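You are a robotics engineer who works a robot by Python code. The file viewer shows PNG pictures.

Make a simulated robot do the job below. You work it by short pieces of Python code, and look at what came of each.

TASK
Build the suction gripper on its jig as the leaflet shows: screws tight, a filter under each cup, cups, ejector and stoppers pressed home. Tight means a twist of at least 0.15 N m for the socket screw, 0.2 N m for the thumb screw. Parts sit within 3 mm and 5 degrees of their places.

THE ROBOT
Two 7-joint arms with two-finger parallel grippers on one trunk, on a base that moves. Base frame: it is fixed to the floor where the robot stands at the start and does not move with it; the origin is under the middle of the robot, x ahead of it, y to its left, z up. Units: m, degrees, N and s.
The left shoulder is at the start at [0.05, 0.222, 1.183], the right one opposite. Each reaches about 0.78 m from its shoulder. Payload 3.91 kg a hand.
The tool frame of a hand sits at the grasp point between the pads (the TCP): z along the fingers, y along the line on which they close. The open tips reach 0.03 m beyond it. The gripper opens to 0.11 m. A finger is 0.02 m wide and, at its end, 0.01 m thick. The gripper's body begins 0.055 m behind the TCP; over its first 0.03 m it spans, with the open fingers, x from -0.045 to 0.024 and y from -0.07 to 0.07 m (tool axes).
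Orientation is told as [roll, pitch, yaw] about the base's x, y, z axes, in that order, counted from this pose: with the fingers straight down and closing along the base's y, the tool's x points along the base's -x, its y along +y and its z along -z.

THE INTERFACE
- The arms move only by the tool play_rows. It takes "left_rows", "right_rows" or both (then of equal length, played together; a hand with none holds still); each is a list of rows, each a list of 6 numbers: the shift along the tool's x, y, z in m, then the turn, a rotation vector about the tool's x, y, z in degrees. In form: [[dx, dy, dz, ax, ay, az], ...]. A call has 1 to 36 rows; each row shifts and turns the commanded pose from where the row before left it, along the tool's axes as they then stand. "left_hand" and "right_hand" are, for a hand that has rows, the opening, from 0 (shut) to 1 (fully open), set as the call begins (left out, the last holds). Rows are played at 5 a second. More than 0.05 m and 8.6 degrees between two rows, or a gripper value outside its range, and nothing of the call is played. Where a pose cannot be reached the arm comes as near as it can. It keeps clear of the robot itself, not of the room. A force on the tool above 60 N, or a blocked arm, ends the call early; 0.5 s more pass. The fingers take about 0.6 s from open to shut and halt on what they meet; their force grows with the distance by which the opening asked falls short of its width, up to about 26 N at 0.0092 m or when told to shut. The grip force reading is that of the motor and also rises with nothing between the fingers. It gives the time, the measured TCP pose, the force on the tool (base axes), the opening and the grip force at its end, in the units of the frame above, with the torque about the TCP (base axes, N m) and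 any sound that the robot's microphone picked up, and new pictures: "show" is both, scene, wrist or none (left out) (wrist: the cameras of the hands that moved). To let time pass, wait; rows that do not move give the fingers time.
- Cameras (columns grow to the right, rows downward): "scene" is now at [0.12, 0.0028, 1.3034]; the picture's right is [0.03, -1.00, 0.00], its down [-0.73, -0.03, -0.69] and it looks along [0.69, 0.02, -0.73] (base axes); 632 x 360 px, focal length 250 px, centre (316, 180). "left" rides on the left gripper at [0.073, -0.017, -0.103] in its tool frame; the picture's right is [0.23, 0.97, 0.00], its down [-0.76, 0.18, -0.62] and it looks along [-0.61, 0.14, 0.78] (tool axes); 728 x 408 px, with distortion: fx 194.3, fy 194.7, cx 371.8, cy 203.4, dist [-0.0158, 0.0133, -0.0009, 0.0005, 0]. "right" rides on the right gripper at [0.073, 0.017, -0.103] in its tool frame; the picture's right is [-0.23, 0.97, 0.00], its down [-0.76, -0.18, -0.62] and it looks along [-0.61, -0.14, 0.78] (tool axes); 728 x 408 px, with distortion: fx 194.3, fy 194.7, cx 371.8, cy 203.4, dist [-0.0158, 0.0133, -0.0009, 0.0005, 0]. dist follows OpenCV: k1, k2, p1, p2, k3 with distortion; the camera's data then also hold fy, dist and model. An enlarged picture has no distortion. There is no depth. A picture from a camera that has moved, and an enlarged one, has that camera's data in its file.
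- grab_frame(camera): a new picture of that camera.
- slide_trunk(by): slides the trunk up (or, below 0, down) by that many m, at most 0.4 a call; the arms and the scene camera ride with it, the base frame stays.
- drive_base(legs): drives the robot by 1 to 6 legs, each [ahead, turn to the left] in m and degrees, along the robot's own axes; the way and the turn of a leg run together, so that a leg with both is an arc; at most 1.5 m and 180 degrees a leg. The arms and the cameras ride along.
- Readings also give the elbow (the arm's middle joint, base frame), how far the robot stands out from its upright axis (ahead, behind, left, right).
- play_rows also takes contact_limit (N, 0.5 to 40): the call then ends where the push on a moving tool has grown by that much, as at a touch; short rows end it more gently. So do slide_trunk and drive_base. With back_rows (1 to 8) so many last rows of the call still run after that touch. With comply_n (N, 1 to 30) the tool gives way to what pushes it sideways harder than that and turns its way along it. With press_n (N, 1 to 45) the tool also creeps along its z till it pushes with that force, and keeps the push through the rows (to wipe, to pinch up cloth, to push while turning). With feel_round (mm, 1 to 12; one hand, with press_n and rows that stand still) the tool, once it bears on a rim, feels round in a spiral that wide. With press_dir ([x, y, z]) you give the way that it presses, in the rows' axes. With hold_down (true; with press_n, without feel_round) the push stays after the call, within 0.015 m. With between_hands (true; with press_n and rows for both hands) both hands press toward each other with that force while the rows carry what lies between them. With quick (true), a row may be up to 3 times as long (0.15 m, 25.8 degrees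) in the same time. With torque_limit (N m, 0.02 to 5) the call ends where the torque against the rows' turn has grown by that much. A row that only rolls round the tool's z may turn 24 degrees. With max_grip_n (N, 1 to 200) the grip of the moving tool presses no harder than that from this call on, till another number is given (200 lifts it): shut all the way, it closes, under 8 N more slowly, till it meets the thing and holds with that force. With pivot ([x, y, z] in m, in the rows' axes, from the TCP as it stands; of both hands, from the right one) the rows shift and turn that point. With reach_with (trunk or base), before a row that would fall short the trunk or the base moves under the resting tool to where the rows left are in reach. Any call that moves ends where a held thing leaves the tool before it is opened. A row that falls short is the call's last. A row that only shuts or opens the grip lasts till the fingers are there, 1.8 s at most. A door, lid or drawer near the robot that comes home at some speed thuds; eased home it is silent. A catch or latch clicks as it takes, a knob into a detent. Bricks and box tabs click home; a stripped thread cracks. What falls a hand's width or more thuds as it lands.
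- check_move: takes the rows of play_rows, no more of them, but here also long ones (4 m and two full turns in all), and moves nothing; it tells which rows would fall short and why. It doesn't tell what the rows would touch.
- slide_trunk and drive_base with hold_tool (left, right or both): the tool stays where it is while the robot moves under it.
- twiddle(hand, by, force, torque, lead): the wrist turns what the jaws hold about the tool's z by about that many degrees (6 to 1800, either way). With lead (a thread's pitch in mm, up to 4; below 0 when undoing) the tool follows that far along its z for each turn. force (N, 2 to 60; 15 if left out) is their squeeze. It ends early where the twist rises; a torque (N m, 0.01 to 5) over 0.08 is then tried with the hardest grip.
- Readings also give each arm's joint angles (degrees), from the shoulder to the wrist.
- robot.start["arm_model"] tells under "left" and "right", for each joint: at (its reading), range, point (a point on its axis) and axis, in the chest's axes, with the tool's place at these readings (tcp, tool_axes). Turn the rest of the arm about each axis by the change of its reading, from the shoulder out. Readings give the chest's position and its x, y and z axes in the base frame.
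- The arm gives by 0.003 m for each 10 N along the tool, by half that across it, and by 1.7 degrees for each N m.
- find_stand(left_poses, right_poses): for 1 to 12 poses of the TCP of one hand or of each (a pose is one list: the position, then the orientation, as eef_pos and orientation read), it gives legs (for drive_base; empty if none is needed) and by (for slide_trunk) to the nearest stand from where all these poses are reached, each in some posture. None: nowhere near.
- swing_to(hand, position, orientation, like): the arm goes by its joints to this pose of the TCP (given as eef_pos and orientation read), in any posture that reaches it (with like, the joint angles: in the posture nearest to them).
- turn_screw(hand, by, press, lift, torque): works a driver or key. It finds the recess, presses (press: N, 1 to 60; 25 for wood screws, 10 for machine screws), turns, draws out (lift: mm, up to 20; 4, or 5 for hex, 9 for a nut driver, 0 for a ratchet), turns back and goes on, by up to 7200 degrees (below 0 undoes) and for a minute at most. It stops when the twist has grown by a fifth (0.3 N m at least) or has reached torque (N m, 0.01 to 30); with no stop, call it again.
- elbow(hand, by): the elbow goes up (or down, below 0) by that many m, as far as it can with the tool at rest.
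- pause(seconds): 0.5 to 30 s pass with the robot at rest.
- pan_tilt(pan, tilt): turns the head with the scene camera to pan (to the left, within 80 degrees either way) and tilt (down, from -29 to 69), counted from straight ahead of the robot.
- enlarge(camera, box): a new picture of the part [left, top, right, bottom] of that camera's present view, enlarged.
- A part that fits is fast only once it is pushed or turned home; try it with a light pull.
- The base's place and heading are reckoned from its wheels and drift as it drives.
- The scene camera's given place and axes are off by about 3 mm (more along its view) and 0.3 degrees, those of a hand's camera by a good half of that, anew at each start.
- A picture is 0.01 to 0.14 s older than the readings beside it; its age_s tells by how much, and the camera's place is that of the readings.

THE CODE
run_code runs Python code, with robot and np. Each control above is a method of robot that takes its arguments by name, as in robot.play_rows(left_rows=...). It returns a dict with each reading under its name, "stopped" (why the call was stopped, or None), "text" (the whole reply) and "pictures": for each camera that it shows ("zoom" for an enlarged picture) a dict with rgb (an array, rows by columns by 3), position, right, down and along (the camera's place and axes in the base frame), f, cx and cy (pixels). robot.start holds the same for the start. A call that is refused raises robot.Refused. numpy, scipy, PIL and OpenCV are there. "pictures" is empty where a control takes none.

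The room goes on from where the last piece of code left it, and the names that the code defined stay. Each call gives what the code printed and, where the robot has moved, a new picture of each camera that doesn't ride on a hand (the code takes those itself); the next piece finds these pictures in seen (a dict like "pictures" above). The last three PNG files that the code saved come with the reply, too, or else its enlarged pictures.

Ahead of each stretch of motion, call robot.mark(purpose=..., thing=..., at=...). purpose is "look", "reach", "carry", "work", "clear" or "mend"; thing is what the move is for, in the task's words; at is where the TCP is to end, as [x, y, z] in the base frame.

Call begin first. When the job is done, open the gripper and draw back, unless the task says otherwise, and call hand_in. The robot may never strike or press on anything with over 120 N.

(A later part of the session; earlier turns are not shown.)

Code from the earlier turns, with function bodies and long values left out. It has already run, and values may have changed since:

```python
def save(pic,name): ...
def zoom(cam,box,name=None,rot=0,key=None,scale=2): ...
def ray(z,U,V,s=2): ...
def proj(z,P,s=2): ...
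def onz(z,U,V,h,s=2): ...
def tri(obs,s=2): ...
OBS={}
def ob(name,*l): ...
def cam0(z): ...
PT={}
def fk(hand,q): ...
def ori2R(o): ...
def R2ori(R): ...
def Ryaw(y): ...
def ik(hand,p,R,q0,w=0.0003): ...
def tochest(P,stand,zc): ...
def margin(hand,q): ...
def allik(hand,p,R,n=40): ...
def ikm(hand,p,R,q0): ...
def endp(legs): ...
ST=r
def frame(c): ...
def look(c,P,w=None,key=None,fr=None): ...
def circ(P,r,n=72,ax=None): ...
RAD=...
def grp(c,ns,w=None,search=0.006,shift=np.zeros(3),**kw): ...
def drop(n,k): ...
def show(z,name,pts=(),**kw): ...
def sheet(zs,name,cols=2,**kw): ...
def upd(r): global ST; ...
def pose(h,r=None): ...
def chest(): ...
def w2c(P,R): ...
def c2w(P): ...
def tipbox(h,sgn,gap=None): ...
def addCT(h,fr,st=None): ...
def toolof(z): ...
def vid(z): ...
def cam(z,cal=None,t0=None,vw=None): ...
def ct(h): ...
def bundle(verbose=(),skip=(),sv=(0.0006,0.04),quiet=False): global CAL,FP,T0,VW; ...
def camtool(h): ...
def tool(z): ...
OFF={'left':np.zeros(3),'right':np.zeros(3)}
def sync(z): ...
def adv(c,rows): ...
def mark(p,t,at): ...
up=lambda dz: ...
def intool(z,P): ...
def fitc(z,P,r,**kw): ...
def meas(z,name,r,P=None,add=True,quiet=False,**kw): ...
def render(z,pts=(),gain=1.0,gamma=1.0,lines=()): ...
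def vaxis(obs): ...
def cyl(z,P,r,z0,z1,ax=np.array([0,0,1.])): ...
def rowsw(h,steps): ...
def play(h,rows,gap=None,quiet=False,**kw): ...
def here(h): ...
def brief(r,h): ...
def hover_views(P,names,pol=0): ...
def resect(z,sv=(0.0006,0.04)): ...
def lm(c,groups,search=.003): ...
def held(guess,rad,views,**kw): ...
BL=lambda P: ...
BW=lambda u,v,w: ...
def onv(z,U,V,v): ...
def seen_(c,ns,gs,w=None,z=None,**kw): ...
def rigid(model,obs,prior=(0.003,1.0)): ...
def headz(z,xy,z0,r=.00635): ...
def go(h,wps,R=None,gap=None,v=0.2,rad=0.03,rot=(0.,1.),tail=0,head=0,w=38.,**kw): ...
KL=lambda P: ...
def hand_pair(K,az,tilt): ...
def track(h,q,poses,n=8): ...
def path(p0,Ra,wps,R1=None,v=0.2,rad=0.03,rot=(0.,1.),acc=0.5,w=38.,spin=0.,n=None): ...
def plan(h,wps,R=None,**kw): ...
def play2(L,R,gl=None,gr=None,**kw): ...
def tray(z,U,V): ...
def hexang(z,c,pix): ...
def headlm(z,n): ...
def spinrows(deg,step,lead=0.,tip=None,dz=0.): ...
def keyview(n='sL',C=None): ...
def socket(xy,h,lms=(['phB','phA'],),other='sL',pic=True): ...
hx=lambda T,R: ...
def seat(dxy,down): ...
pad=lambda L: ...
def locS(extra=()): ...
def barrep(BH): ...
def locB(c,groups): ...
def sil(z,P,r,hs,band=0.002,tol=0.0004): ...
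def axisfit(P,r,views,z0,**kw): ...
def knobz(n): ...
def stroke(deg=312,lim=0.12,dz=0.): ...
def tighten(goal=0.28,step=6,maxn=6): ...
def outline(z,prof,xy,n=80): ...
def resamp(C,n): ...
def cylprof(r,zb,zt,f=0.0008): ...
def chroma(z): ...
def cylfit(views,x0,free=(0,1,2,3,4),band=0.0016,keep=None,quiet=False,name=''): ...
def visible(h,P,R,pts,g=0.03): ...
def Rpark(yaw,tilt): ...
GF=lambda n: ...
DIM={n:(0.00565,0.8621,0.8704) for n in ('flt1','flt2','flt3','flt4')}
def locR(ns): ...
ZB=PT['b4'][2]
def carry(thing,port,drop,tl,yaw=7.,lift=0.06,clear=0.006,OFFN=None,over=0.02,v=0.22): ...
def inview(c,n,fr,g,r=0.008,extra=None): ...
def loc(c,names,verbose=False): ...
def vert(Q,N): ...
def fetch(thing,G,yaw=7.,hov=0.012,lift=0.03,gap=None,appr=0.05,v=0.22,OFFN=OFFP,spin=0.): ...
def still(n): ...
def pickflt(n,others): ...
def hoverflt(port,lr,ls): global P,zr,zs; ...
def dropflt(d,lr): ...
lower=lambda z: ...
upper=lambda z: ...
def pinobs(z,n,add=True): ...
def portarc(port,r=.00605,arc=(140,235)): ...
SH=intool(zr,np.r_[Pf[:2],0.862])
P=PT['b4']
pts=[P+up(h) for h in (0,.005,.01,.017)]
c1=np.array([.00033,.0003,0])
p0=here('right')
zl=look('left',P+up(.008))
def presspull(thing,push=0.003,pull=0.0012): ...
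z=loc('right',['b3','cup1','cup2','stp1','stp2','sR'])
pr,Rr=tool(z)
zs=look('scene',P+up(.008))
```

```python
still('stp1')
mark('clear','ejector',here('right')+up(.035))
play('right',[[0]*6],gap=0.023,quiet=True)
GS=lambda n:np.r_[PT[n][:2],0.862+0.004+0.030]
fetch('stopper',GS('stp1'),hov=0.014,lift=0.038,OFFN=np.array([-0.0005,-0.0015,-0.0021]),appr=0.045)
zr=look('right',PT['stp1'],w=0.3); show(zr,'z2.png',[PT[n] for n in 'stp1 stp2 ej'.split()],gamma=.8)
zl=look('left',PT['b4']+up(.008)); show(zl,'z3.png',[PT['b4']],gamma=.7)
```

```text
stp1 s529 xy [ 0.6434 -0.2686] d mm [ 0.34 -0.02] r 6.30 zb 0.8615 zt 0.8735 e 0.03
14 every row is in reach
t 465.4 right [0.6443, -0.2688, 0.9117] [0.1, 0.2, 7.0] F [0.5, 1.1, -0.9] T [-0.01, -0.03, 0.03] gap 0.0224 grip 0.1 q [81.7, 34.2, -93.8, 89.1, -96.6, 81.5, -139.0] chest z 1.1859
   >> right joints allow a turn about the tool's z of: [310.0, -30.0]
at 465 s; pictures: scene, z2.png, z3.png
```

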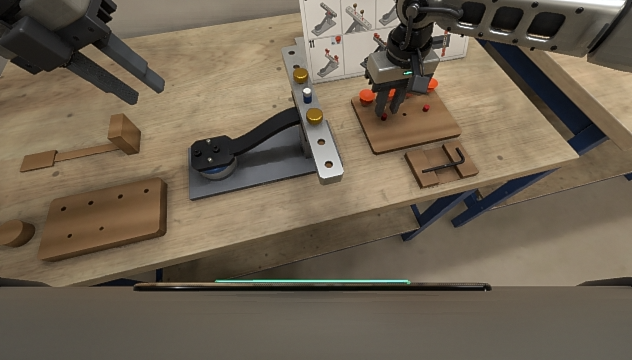

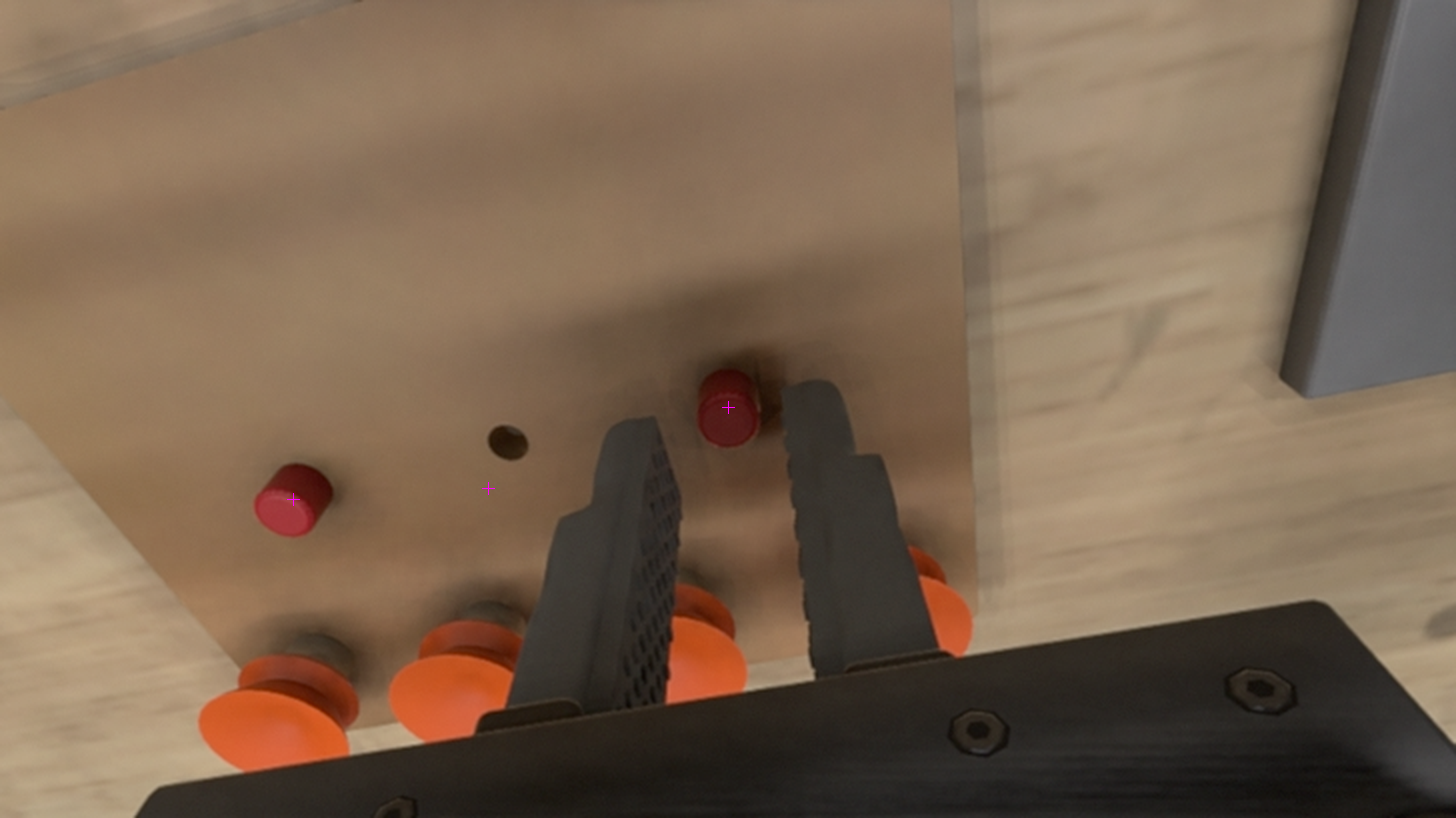

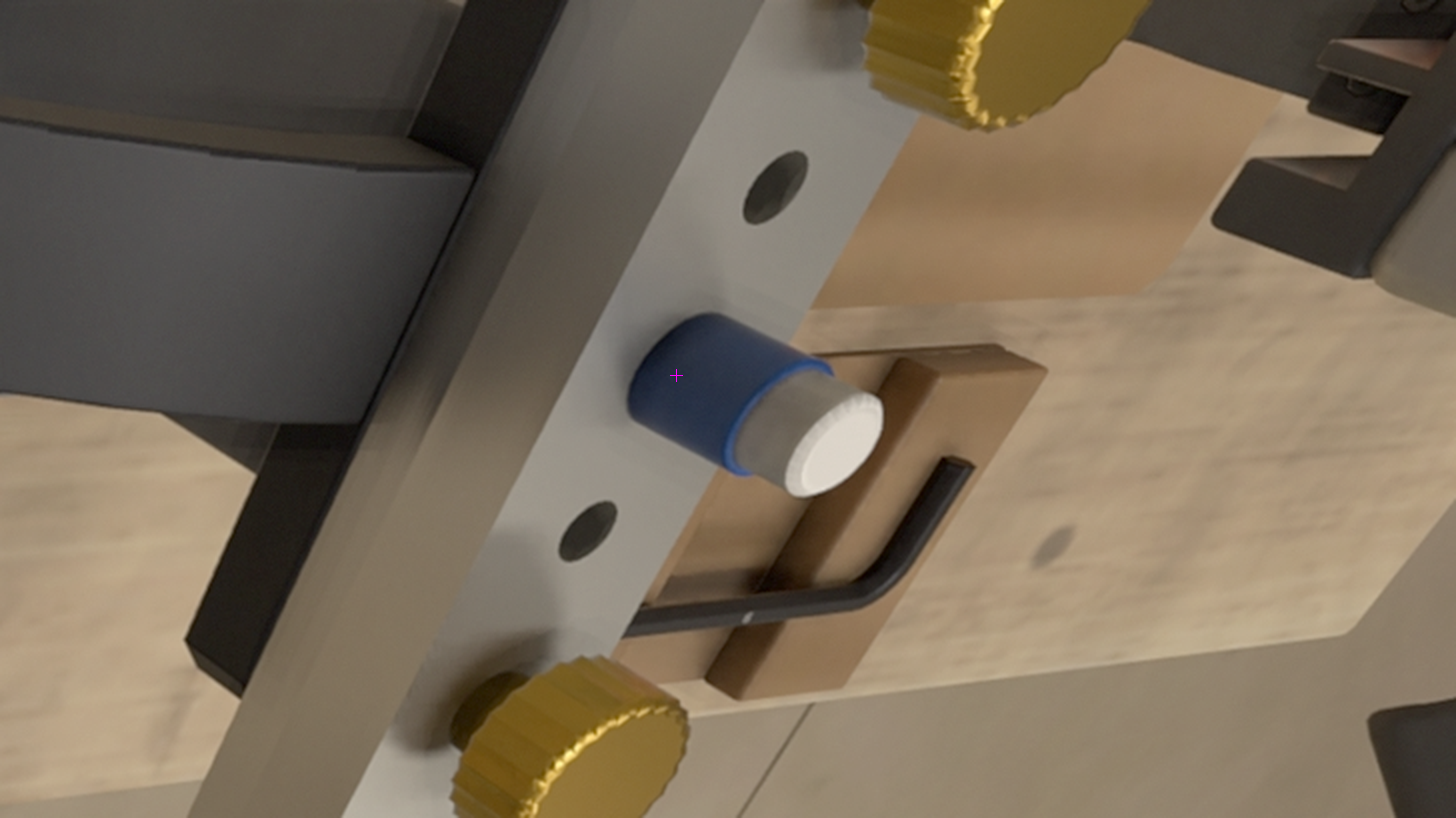

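```python
z=loc('right',['stp1','stp2']); sync(z)
ze=look('right',np.r_[PT['ej'][:2],0.862]); Q,rr,e=fitc(ze,np.r_[PT['ej'][:2],0.862],.0042,search=.002,band=.0006); print(Q,rr,e)
PT['eh']=Q; RAD['eh']=rr; OBS['eh']=[]
def pickstp(n,others):
    g=GS(n); mark('reach','stopper',g)
    go('right',[g+up(.005),g],v=0.06,rad=0.005,quiet=True)
    play('right',[[0]*6],gap=0)
    z=loc('right',others); sync(z)
    zr=look('right',PT[n]); x=cylfit([zr],np.r_[PT[n][:2],DIM[n]],free=(0,1),keep=[vert],name=n); SH=intool(zr,np.r_[x[:2],0.862]); print('shoulder in tool',(SH*1000).round(2))
    assert 0.0105<ST['right_finger_gap']<0.013
    return SH
SH=pickstp('stp1',['eh','stp2'])
OFFN=np.array([-0.0001,-0.0015,-0.0016])
H,rows,L=carry('stopper','b5',SH[2]+0.010,SH,OFFN=OFFN,clear=0.006,lift=0.07,over=0.024); print(L)
mark('carry','stopper',H)
play('right',rows+[[0]*6]); OFF['right']=OFFN.copy()
def hoverstem(port,lr,ls,ll,r=.00372,hs=(.0085,.0095,.0105)):
    global P,zr,zs,zl
    P=PT[port]; z=loc('right',lr); sync(z); loc('scene',ls); loc('left',ll)
    zr=look('right',P+up(.012)); zs=look('scene',P+up(.012)); zl=look('left',P+up(.012))
    pr,Rr=tool(z); d1=pr+Rr@SH-P; print('by hand camera: shoulder - hole',(d1*1000).round(2))
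    for zz_ in (zs,zl):
        s=sil(zz_,P,r,ZB+np.array(hs),band=.0015); print(zz_['key'],s[0][1][:2].round(2),'hand says %.2f'%(s[0][1]@d1*1000),[(round(float(o[2])*1000,2),round(float(o[3])*1000,2)) for o in s])
    pts=[P+up(h) for h in (0,.006,.016)]
    show(zr,'z1.png',pts,gamma=.7);show(zs,'z2.png',pts,gamma=.7); show(zl,'z3.png',pts,gamma=.7); return d1
d1=hoverstem('b5',['b3','cup1','cup2','cup3','stp2','sR'],['b0','b1','b3','cup1','cup3','sR'],['b1','b3','b5','b7','sR'])
```

```text
resect r533 2 pts, max res 0.5 [ 0.17  0.18 -0.66]
   right {'stp1': [-0.06, -0.05], 'stp2': [0.06, 0.03]}
tool [ 0.644  -0.2685  0.912 ] [0.1  0.25 7.06] off mm [ 0.51 -1.41 -0.12] cmd ori [-0.  0.  7.]
[ 0.6491 -0.3182  0.862 ] 0.004493595758406467 0.016602239103480156
t 466.7 right [0.641, -0.2684, 0.8964] [0.1, 0.3, 7.0] F [0.4, -0.1, -0.6] T [0.02, 0.04, -0.01] gap 0.0117 grip 25.6 q [80.0, 33.9, -94.5, 88.5, -97.8, 79.9, -139.1] chest z 1.1859
   >> right joints allow a turn about the tool's z of: [310.0, -30.0]
resect r536 2 pts, max res 0.2 [0.95 0.8  0.41]
   right {'eh': [-0.02, -0.01], 'stp2': [-0.01, -0.01]}
tool [ 0.6426 -0.2688  0.8955] [0.12 0.26 6.93] off mm [ 0.1  -1.6  -0.61] cmd ori [-0.  0.  7.]
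stp1 xy [ 0.6431 -0.2685] d mm [0.12 0.04] r 6.30 zb 0.8615 zt 0.8735 e 0.07
shoulder in tool [-0.7  0.1 33.5]
13 every row is in reach
[[0.643, -0.269, 0.907], [0.643, -0.269, 0.934], [0.642, -0.266, 0.957], [0.64, -0.254, 0.978], [0.636, -0.236, 0.996], [0.63, -0.208, 1.022], [0.626, -0.185, 1.041], [0.622, -0.163, 1.054], [0.619, -0.142, 1.06], [0.616, -0.12, 1.061], [0.614, -0.103, 1.058], [0.614, -0.096, 1.045], [0.614, -0.096, 1.037]]
t 469.8 right [0.612, -0.0962, 1.0387] [0.1, 0.2, 7.0] F [0.0, -0.6, 0.5] T [-0.03, 0.01, 0.0] gap 0.0117 grip 25.7 q [93.9, 10.8, -87.4, 87.8, -86.0, 93.5, -117.4] chest z 1.1879
   >> right joints allow a turn about the tool's z of: [290.0, -50.0]
resect r543 6 pts, max res 1.1 [-0.03  0.37  0.82]
   right {'b3': [0.06, -0.07], 'cup1': [0.06, -0.02], 'cup2': [-0.04, 0.05], 'cup3': [-0.08, 0.04], 'stp2': [0.09, -0.03], 'sR': [-0.11, -0.02]}
tool [ 0.6136 -0.0963  1.0385] [0.13 0.26 6.93] off mm [ 0.18 -1.76  0.44] cmd ori [-0.  0.  7.]
resect s549 6 pts, max res 0.8 [-0.18  0.11 -0.16]
   scene {'b0': [-0.03, -0.06], 'b1': [-0.0, -0.03], 'b3': [0.17, 0.05], 'cup1': [0.01, 0.06], 'cup3': [-0.06, 0.04], 'sR': [-0.09, -0.04]}
resect l554 5 pts, max res 0.9 [0.33 0.47 0.38]
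   left {'b1': [-0.06, -0.08], 'b3': [0.04, 0.06], 'b5': [0.02, -0.01], 'b7': [0.06, 0.15], 'sR': [-0.11, -0.04]}
by hand camera: shoulder - hole [ 0.13 -0.2  18.04]
s556 [0.07 1.  ] hand says -0.19 [(-0.36, 3.33), (-0.29, 3.39), (-0.33, 3.43)]
l557 [ 0.99 -0.13] hand says 0.15 [(0.1, 3.33), (0.08, 3.67), (0.11, 3.8)]
at 470 s; pictures: scene, z1.png, z2.png, z3.png
```

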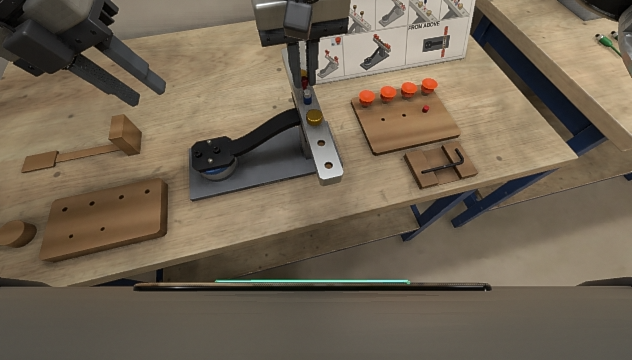

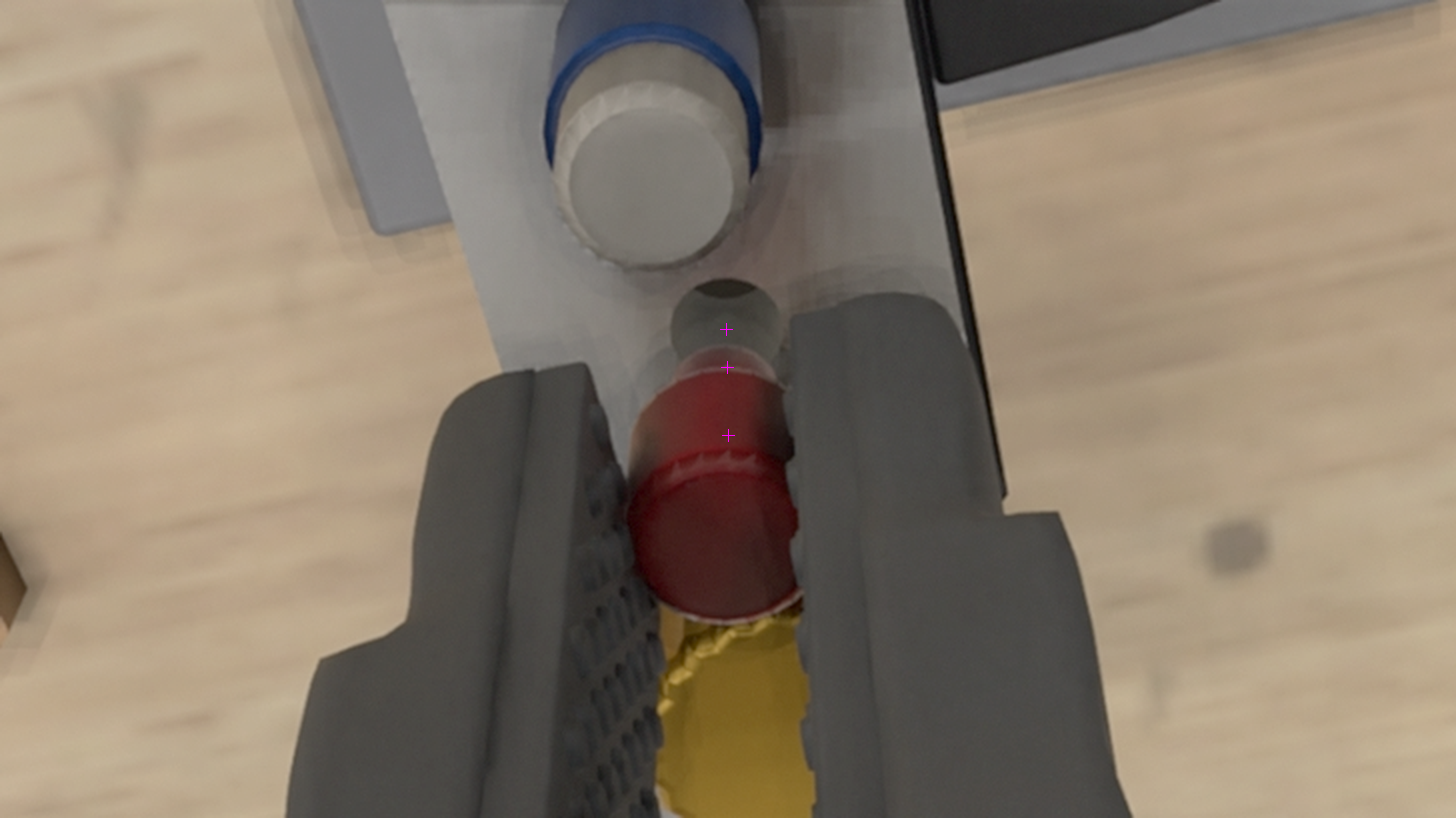

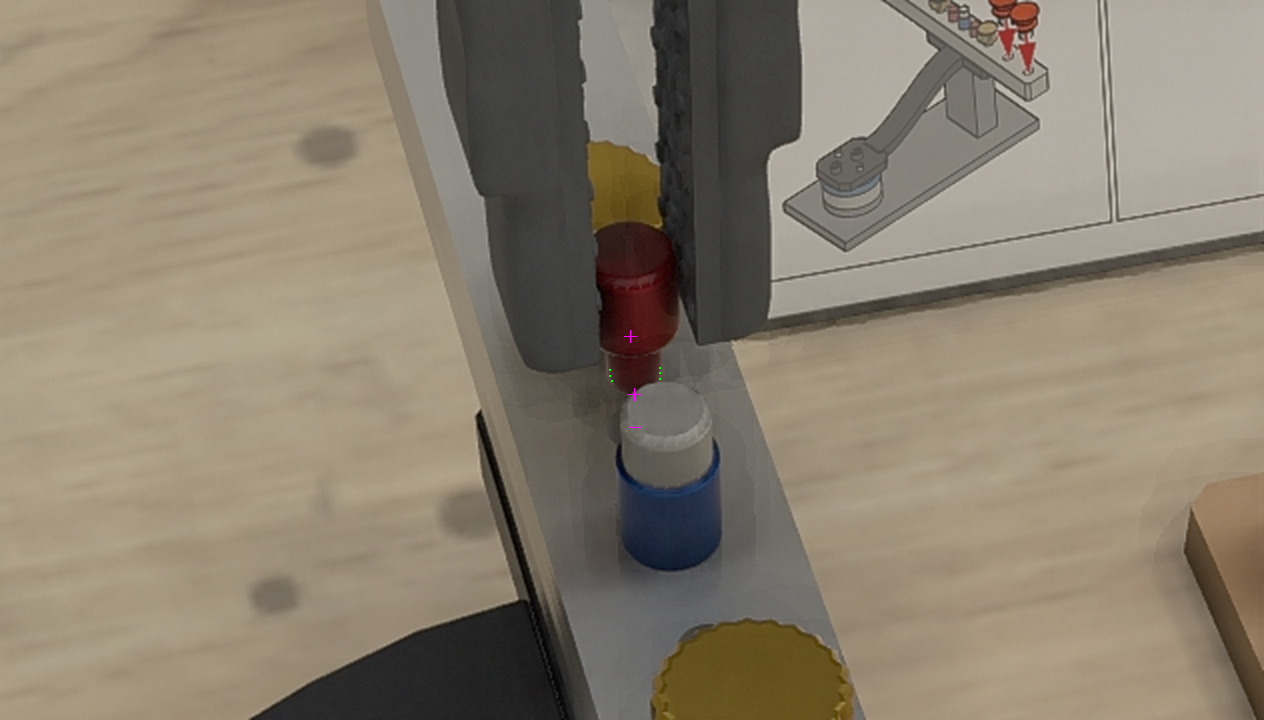

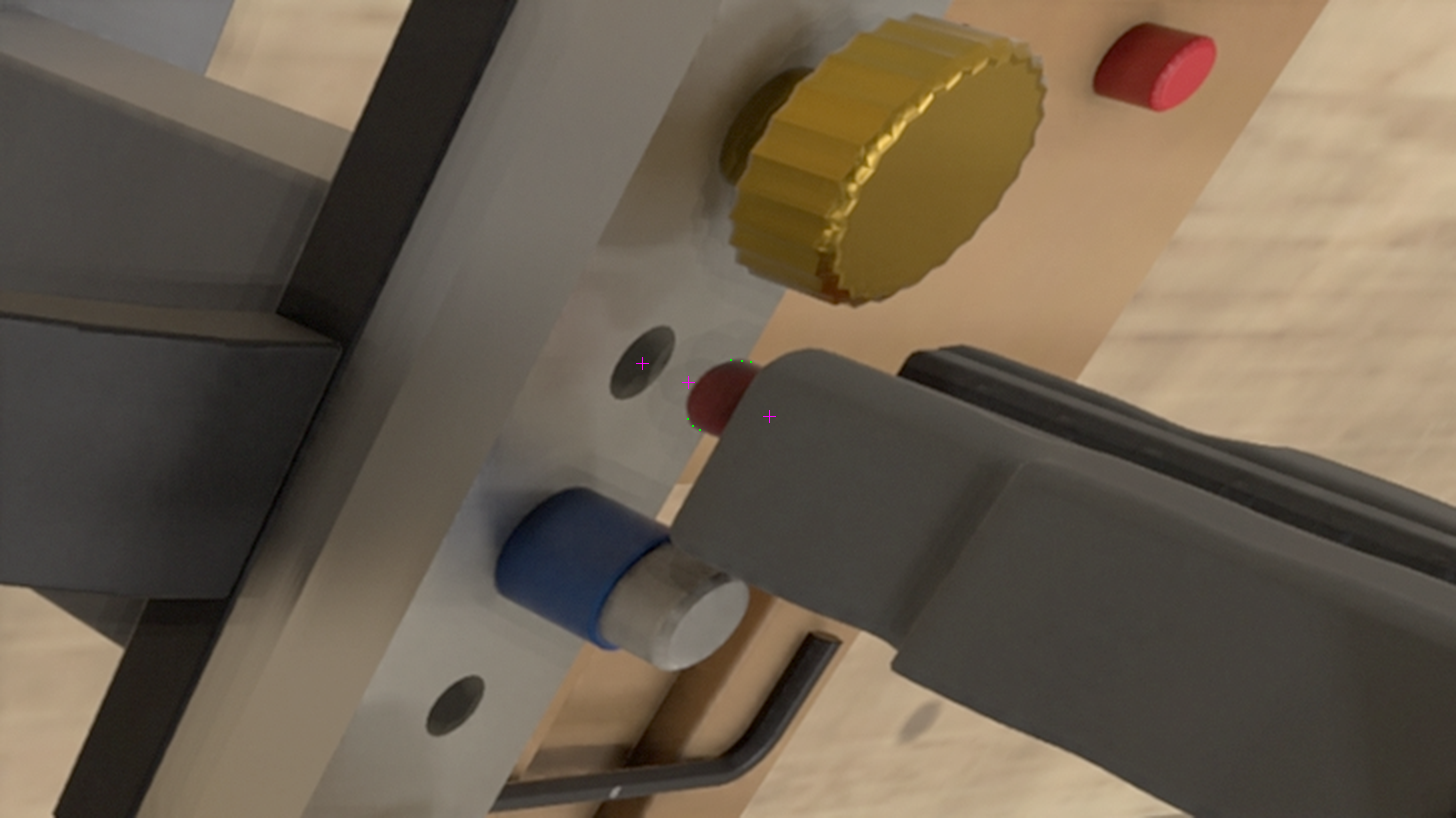

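```python
def pushin(thing,d,lr,extra=0.003,lim=6):
    c1=np.r_[-d[:2],0]; p0=here('right'); D=d[2]+extra; n=int(np.ceil((D-.006)/.0024))
    mark('work',thing,p0+c1+up(-d[2]))
    r=play('right',rowsw('right',[c1+up(-.003),up(-.003)]+[up(-(D-.006)/n)]*n),contact_limit=lim)
    z=loc('right',lr); sync(z); pr,Rr=tool(z); e=pr+Rr@SH-P; print('shoulder - hole',(e*1000).round(2))
    return r,e
r,e=pushin('stopper',np.array([.0001,-.00028,d1[2]]),['b3','cup1','cup2','cup3','stp2','sR'])
if 'snap' in r['text'] and e[2]<0.0008: r=presspull('stopper',push=0.0035,pull=0.001)
zs=look('scene',P+up(.008)); show(zs,'z2.png',[P],gamma=.7); zr=look('right',P+up(.008)); show(zr,'z1.png',[P],gamma=.7)
```

```text
t 472.3 right [0.6128, -0.095, 1.0215] [0.1, 0.3, 7.0] F [0.0, -0.2, -3.5] T [0.01, 0.03, -0.01] gap 0.0117 grip 25.9 q [92.3, 10.9, -88.6, 88.1, -87.5, 91.9, -117.3] chest z 1.1878
   >> right joints allow a turn about the tool's z of: [290.0, -50.0] | heard: snap | stopped in row 9 (right hand): the force on the tool changed by as much as was asked; the commanded pose now lies on the row's line, as far along as the tool got
resect r563 6 pts, max res 1.7 [ 0.21  0.84 -0.54]
   right {'b3': [0.18, -0.03], 'cup1': [-0.04, 0.06], 'cup2': [-0.05, 0.02], 'cup3': [-0.14, 0.12], 'stp2': [0.03, -0.08], 'sR': [-0.1, -0.05]}
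tool [ 0.6137 -0.096   1.0205] [0.1  0.4  6.95] off mm [ 0.39 -1.72 -0.51] cmd ori [-0.  0.  7.]
shoulder - hole [0.16 0.08 0.03]
press F [-1.1, -2.9, 5.9] [0.6128, -0.0949, 1.0215] []
pull F [-0.8, -2.2, -2.8] [0.6129, -0.0949, 1.0215] []
at 474 s; pictures: scene, z2.png, z1.png
```

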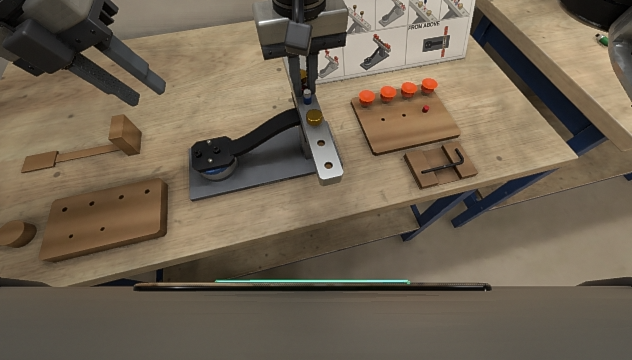

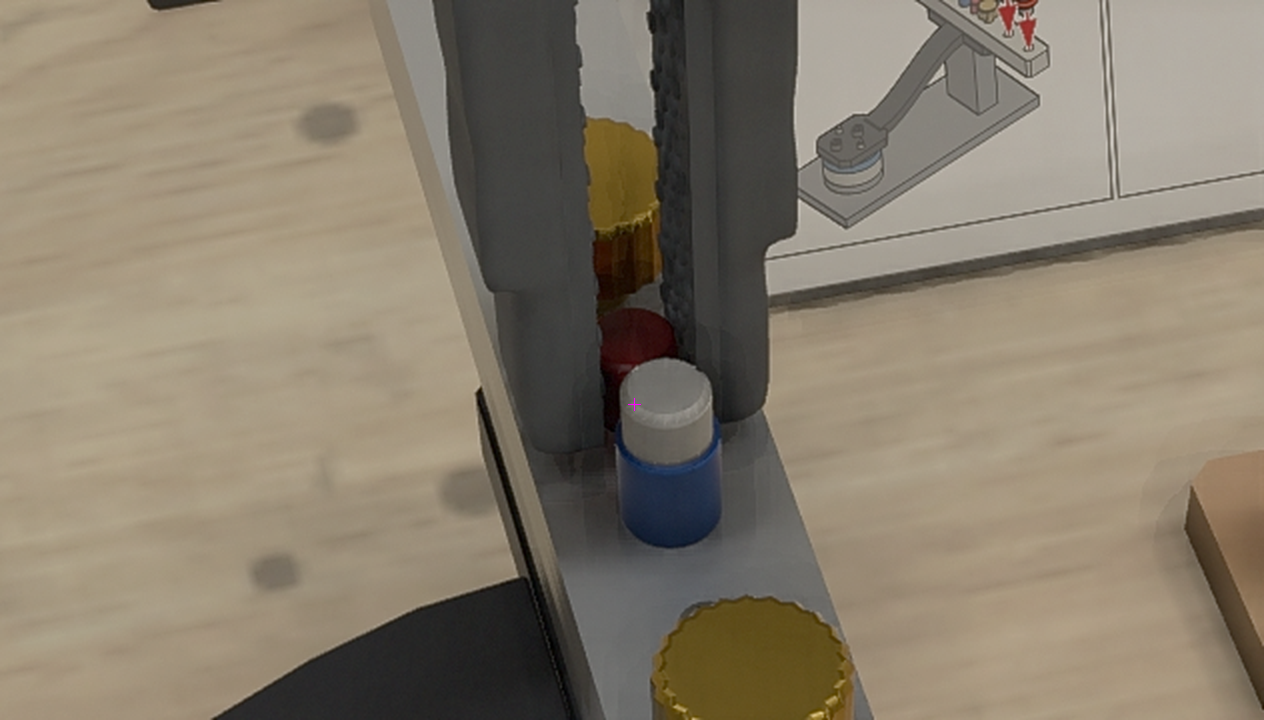

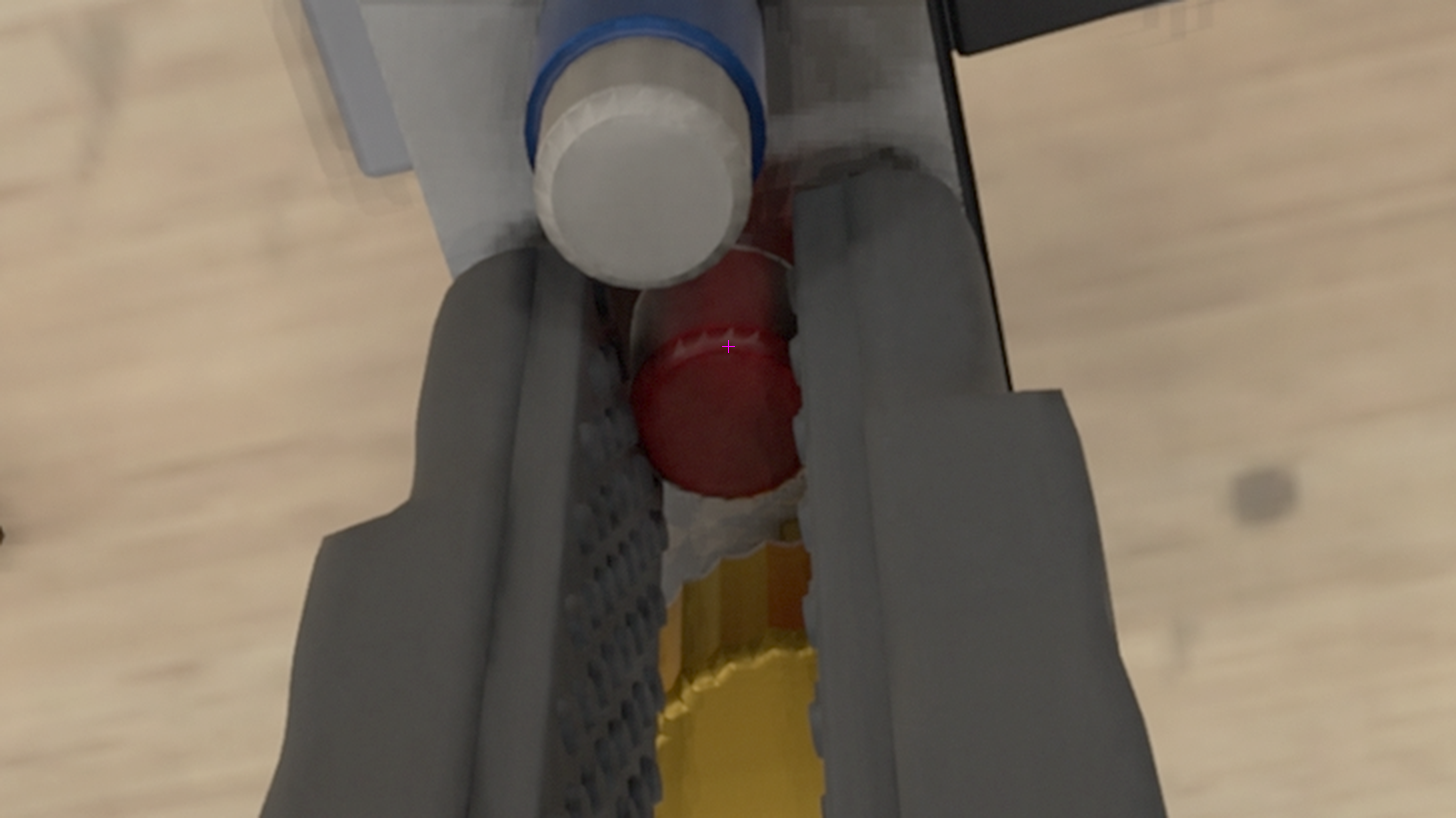

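```python
still('stp2')
mark('clear','stopper',here('right')+up(.04))
play('right',[[0]*6],gap=0.023,quiet=True)
fetch('stopper',GS('stp2'),hov=0.014,lift=0.045,OFFN=np.array([0.0,-0.0016,-0.0008]),appr=0.05,yaw=2.)
z=loc('right',['stp2','eh']); sync(z)
zr=look('right',PT['stp2'],w=0.3); show(zr,'z2.png',[PT[n] for n in 'stp2 eh'.split()],gamma=.8)
zl=look('left',PT['b4']+up(.008)); show(zl,'z3.png',[PT['b4']],gamma=.7)
```

```text
stp2 s566 xy [ 0.6551 -0.368 ] d mm [0.12 0.02] r 6.30 zb 0.8615 zt 0.8735 e 0.03
15 every row is in reach
t 478.4 right [0.6533, -0.3673, 0.9104] [0.0, 0.3, 1.9] F [0.0, -0.3, 0.1] T [-0.01, 0.04, 0.02] gap 0.0227 grip 0.0 q [79.6, 43.8, -90.9, 83.3, -96.2, 81.3, -149.5] chest z 1.1879
   >> right joints allow a turn about the tool's z of: [320.0, -20.0]
resect r568 2 pts, max res 0.3 [-0.14  0.85  0.18]
   right {'stp2': [-0.03, 0.01], 'eh': [0.0, 0.01]}
tool [ 0.6542 -0.3673  0.9105] [0.18 0.42 1.88] off mm [-0.79 -0.86 -0.3 ] cmd ori [-0.  0.  2.]
at 478 s; pictures: scene, z2.png, z3.png
```

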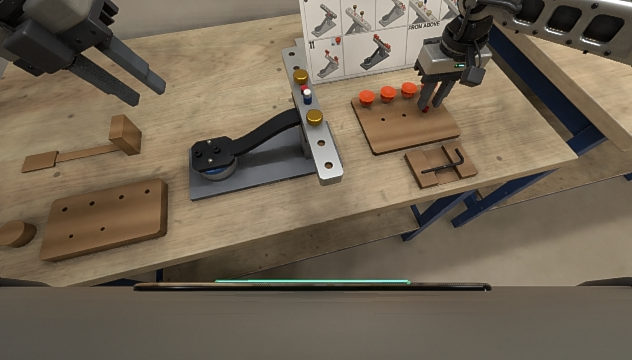

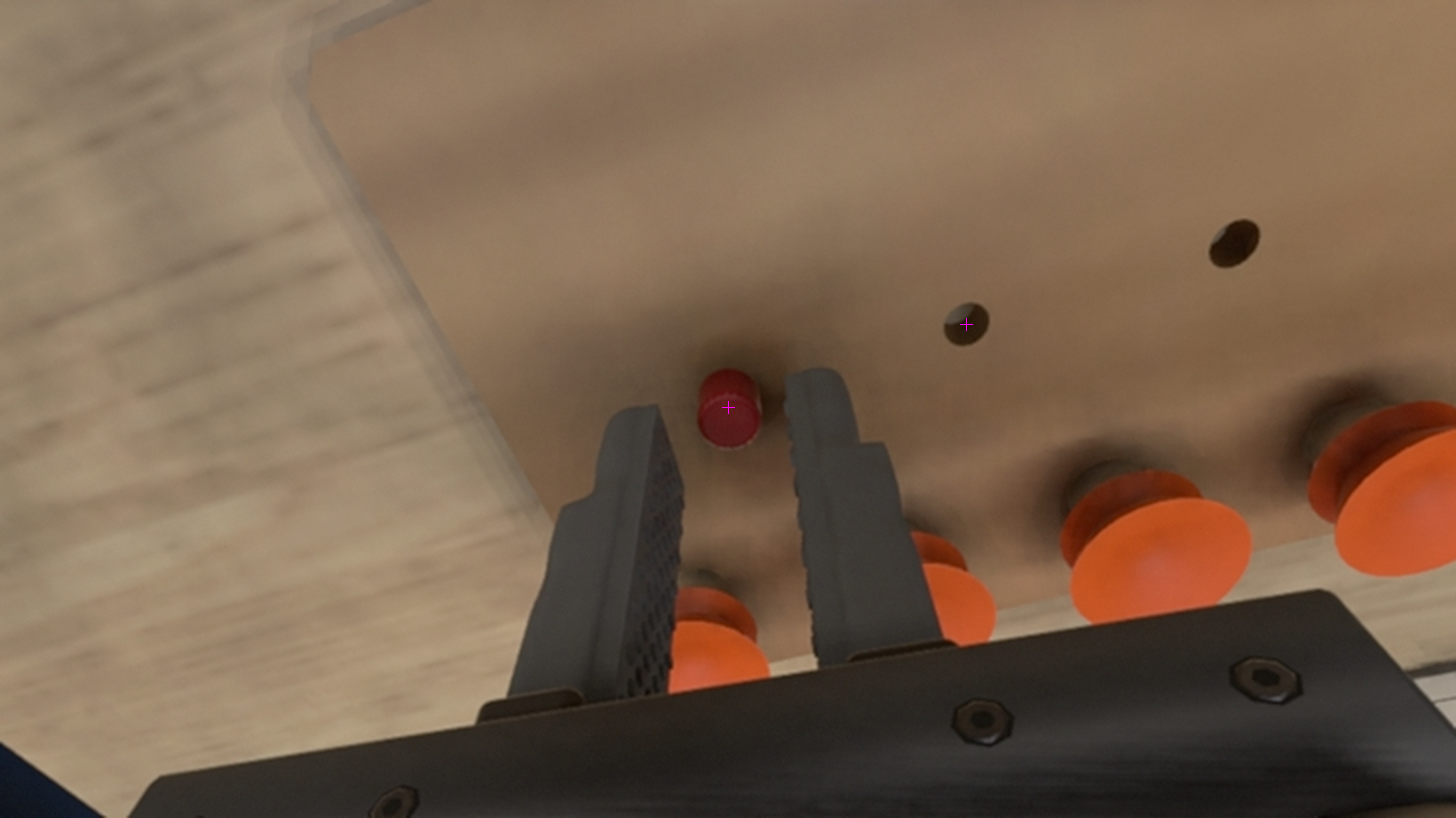

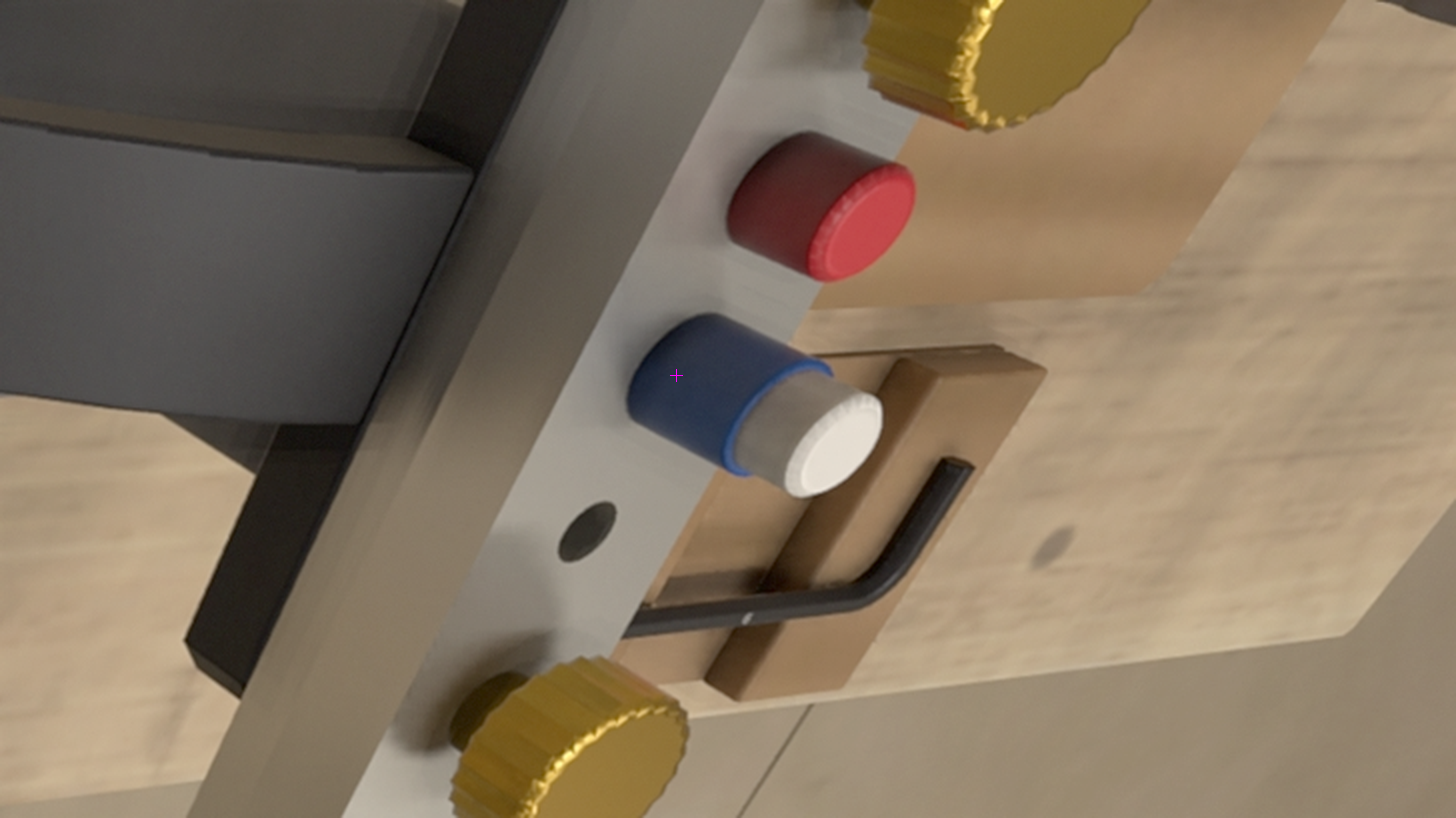

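```python
ze=look('right',np.r_[PT['stp1'][:2],0.862]); Q,rr,e=fitc(ze,np.r_[PT['stp1'][:2],0.862],.0045,search=.002,band=.0006); print(Q,rr,e)
PT['sh1']=Q; RAD['sh1']=rr; OBS['sh1']=[]
SH=pickstp('stp2',['eh','sh1'])
OFFN=np.array([0.0001,-0.0015,0.0])
H,rows,L=carry('stopper','b3',SH[2]+0.010,SH,OFFN=OFFN,clear=0.007,lift=0.07,over=0.024); print(L)
mark('carry','stopper',H)
play('right',rows+[[0]*6]); OFF['right']=OFFN.copy()
d1=hoverstem('b3',['b1','cup1','cup2','cup3','sh1','sR'],['b0','b1','cup2','cup3','cup4','sR'],['b0','b1','b3','b7','sR'],hs=(.0095,.0105,.0115))
```

```text
[ 0.6431 -0.2685  0.862 ] 0.004505785973846679 0.014641236339170787
t 479.8 right [0.6538, -0.368, 0.8951] [0.2, 0.3, 2.0] F [0.2, -0.6, 0.1] T [-0.02, 0.02, -0.01] gap 0.0112 grip 26.5 q [78.2, 43.3, -91.4, 82.1, -97.0, 79.7, -150.0] chest z 1.1879
   >> right joints allow a turn about the tool's z of: [320.0, -20.0]
resect r573 2 pts, max res 0.4 [-0.62  0.45  0.25]
   right {'eh': [-0.05, 0.01], 'sh1': [0.04, 0.01]}
tool [ 0.6548 -0.3683  0.8956] [0.2  0.41 1.85] off mm [-0.94 -1.16 -0.69] cmd ori [-0.  0.  2.]
stp2 xy [ 0.655  -0.3683] d mm [-0.04 -0.29] r 6.30 zb 0.8615 zt 0.8735 e 0.06
shoulder in tool [-0.34 -0.11 33.61]
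14 every row is in reach
[[0.655, -0.368, 0.907], [0.655, -0.368, 0.934], [0.653, -0.364, 0.957], [0.648, -0.351, 0.973], [0.64, -0.328, 0.985], [0.626, -0.293, 1.002], [0.612, -0.256, 1.02], [0.598, -0.219, 1.037], [0.586, -0.183, 1.052], [0.578, -0.152, 1.06], [0.574, -0.125, 1.061], [0.572, -0.107, 1.057], [0.571, -0.101, 1.045], [0.571, -0.101, 1.037]]
t 483.1 right [0.5704, -0.1017, 1.0373] [0.0, 0.3, 7.1] F [-0.2, -0.3, 0.6] T [-0.01, 0.01, 0.01] gap 0.0112 grip 25.4 q [94.5, 14.4, -87.0, 98.9, -84.7, 93.5, -109.9] chest z 1.1838
   >> right joints allow a turn about the tool's z of: [280.0, -60.0]
resect r580 6 pts, max res 0.8 [-0.44  0.14 -0.8 ]
   right {'b1': [0.07, -0.06], 'cup1': [0.02, 0.06], 'cup2': [-0.05, 0.03], 'cup3': [-0.16, 0.14], 'sh1': [0.12, -0.12], 'sR': [-0.1, -0.0]}
tool [ 0.5723 -0.1012  1.0372] [0.01 0.3  7.02] off mm [ 0.4  -1.83 -0.34] cmd ori [-0.  0.  7.]
resect s586 6 pts, max res 0.4 [-0.24  0.06 -0.19]
   scene {'b0': [-0.01, -0.05], 'b1': [0.05, -0.02], 'cup2': [0.02, 0.03], 'cup3': [0.01, 0.04], 'cup4': [-0.02, 0.01], 'sR': [-0.06, 0.0]}
resect l591 5 pts, max res 1.2 [0.33 0.4  0.42]
   left {'b0': [-0.1, -0.08], 'b1': [-0.05, -0.03], 'b3': [0.09, 0.16], 'b7': [0.1, 0.17], 'sR': [-0.14, -0.09]}
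by hand camera: shoulder - hole [ 0.13 -0.35 16.65]
s593 [0.1  0.99] hand says -0.34 [(-0.34, 3.47), (-0.36, 3.49), (-0.28, 3.61)]
l594 [ 0.96 -0.26] hand says 0.22 [(0.07, 3.75), (0.03, 3.72), (0.03, 3.72)]
at 483 s; pictures: scene, z1.png, z2.png, z3.png
```

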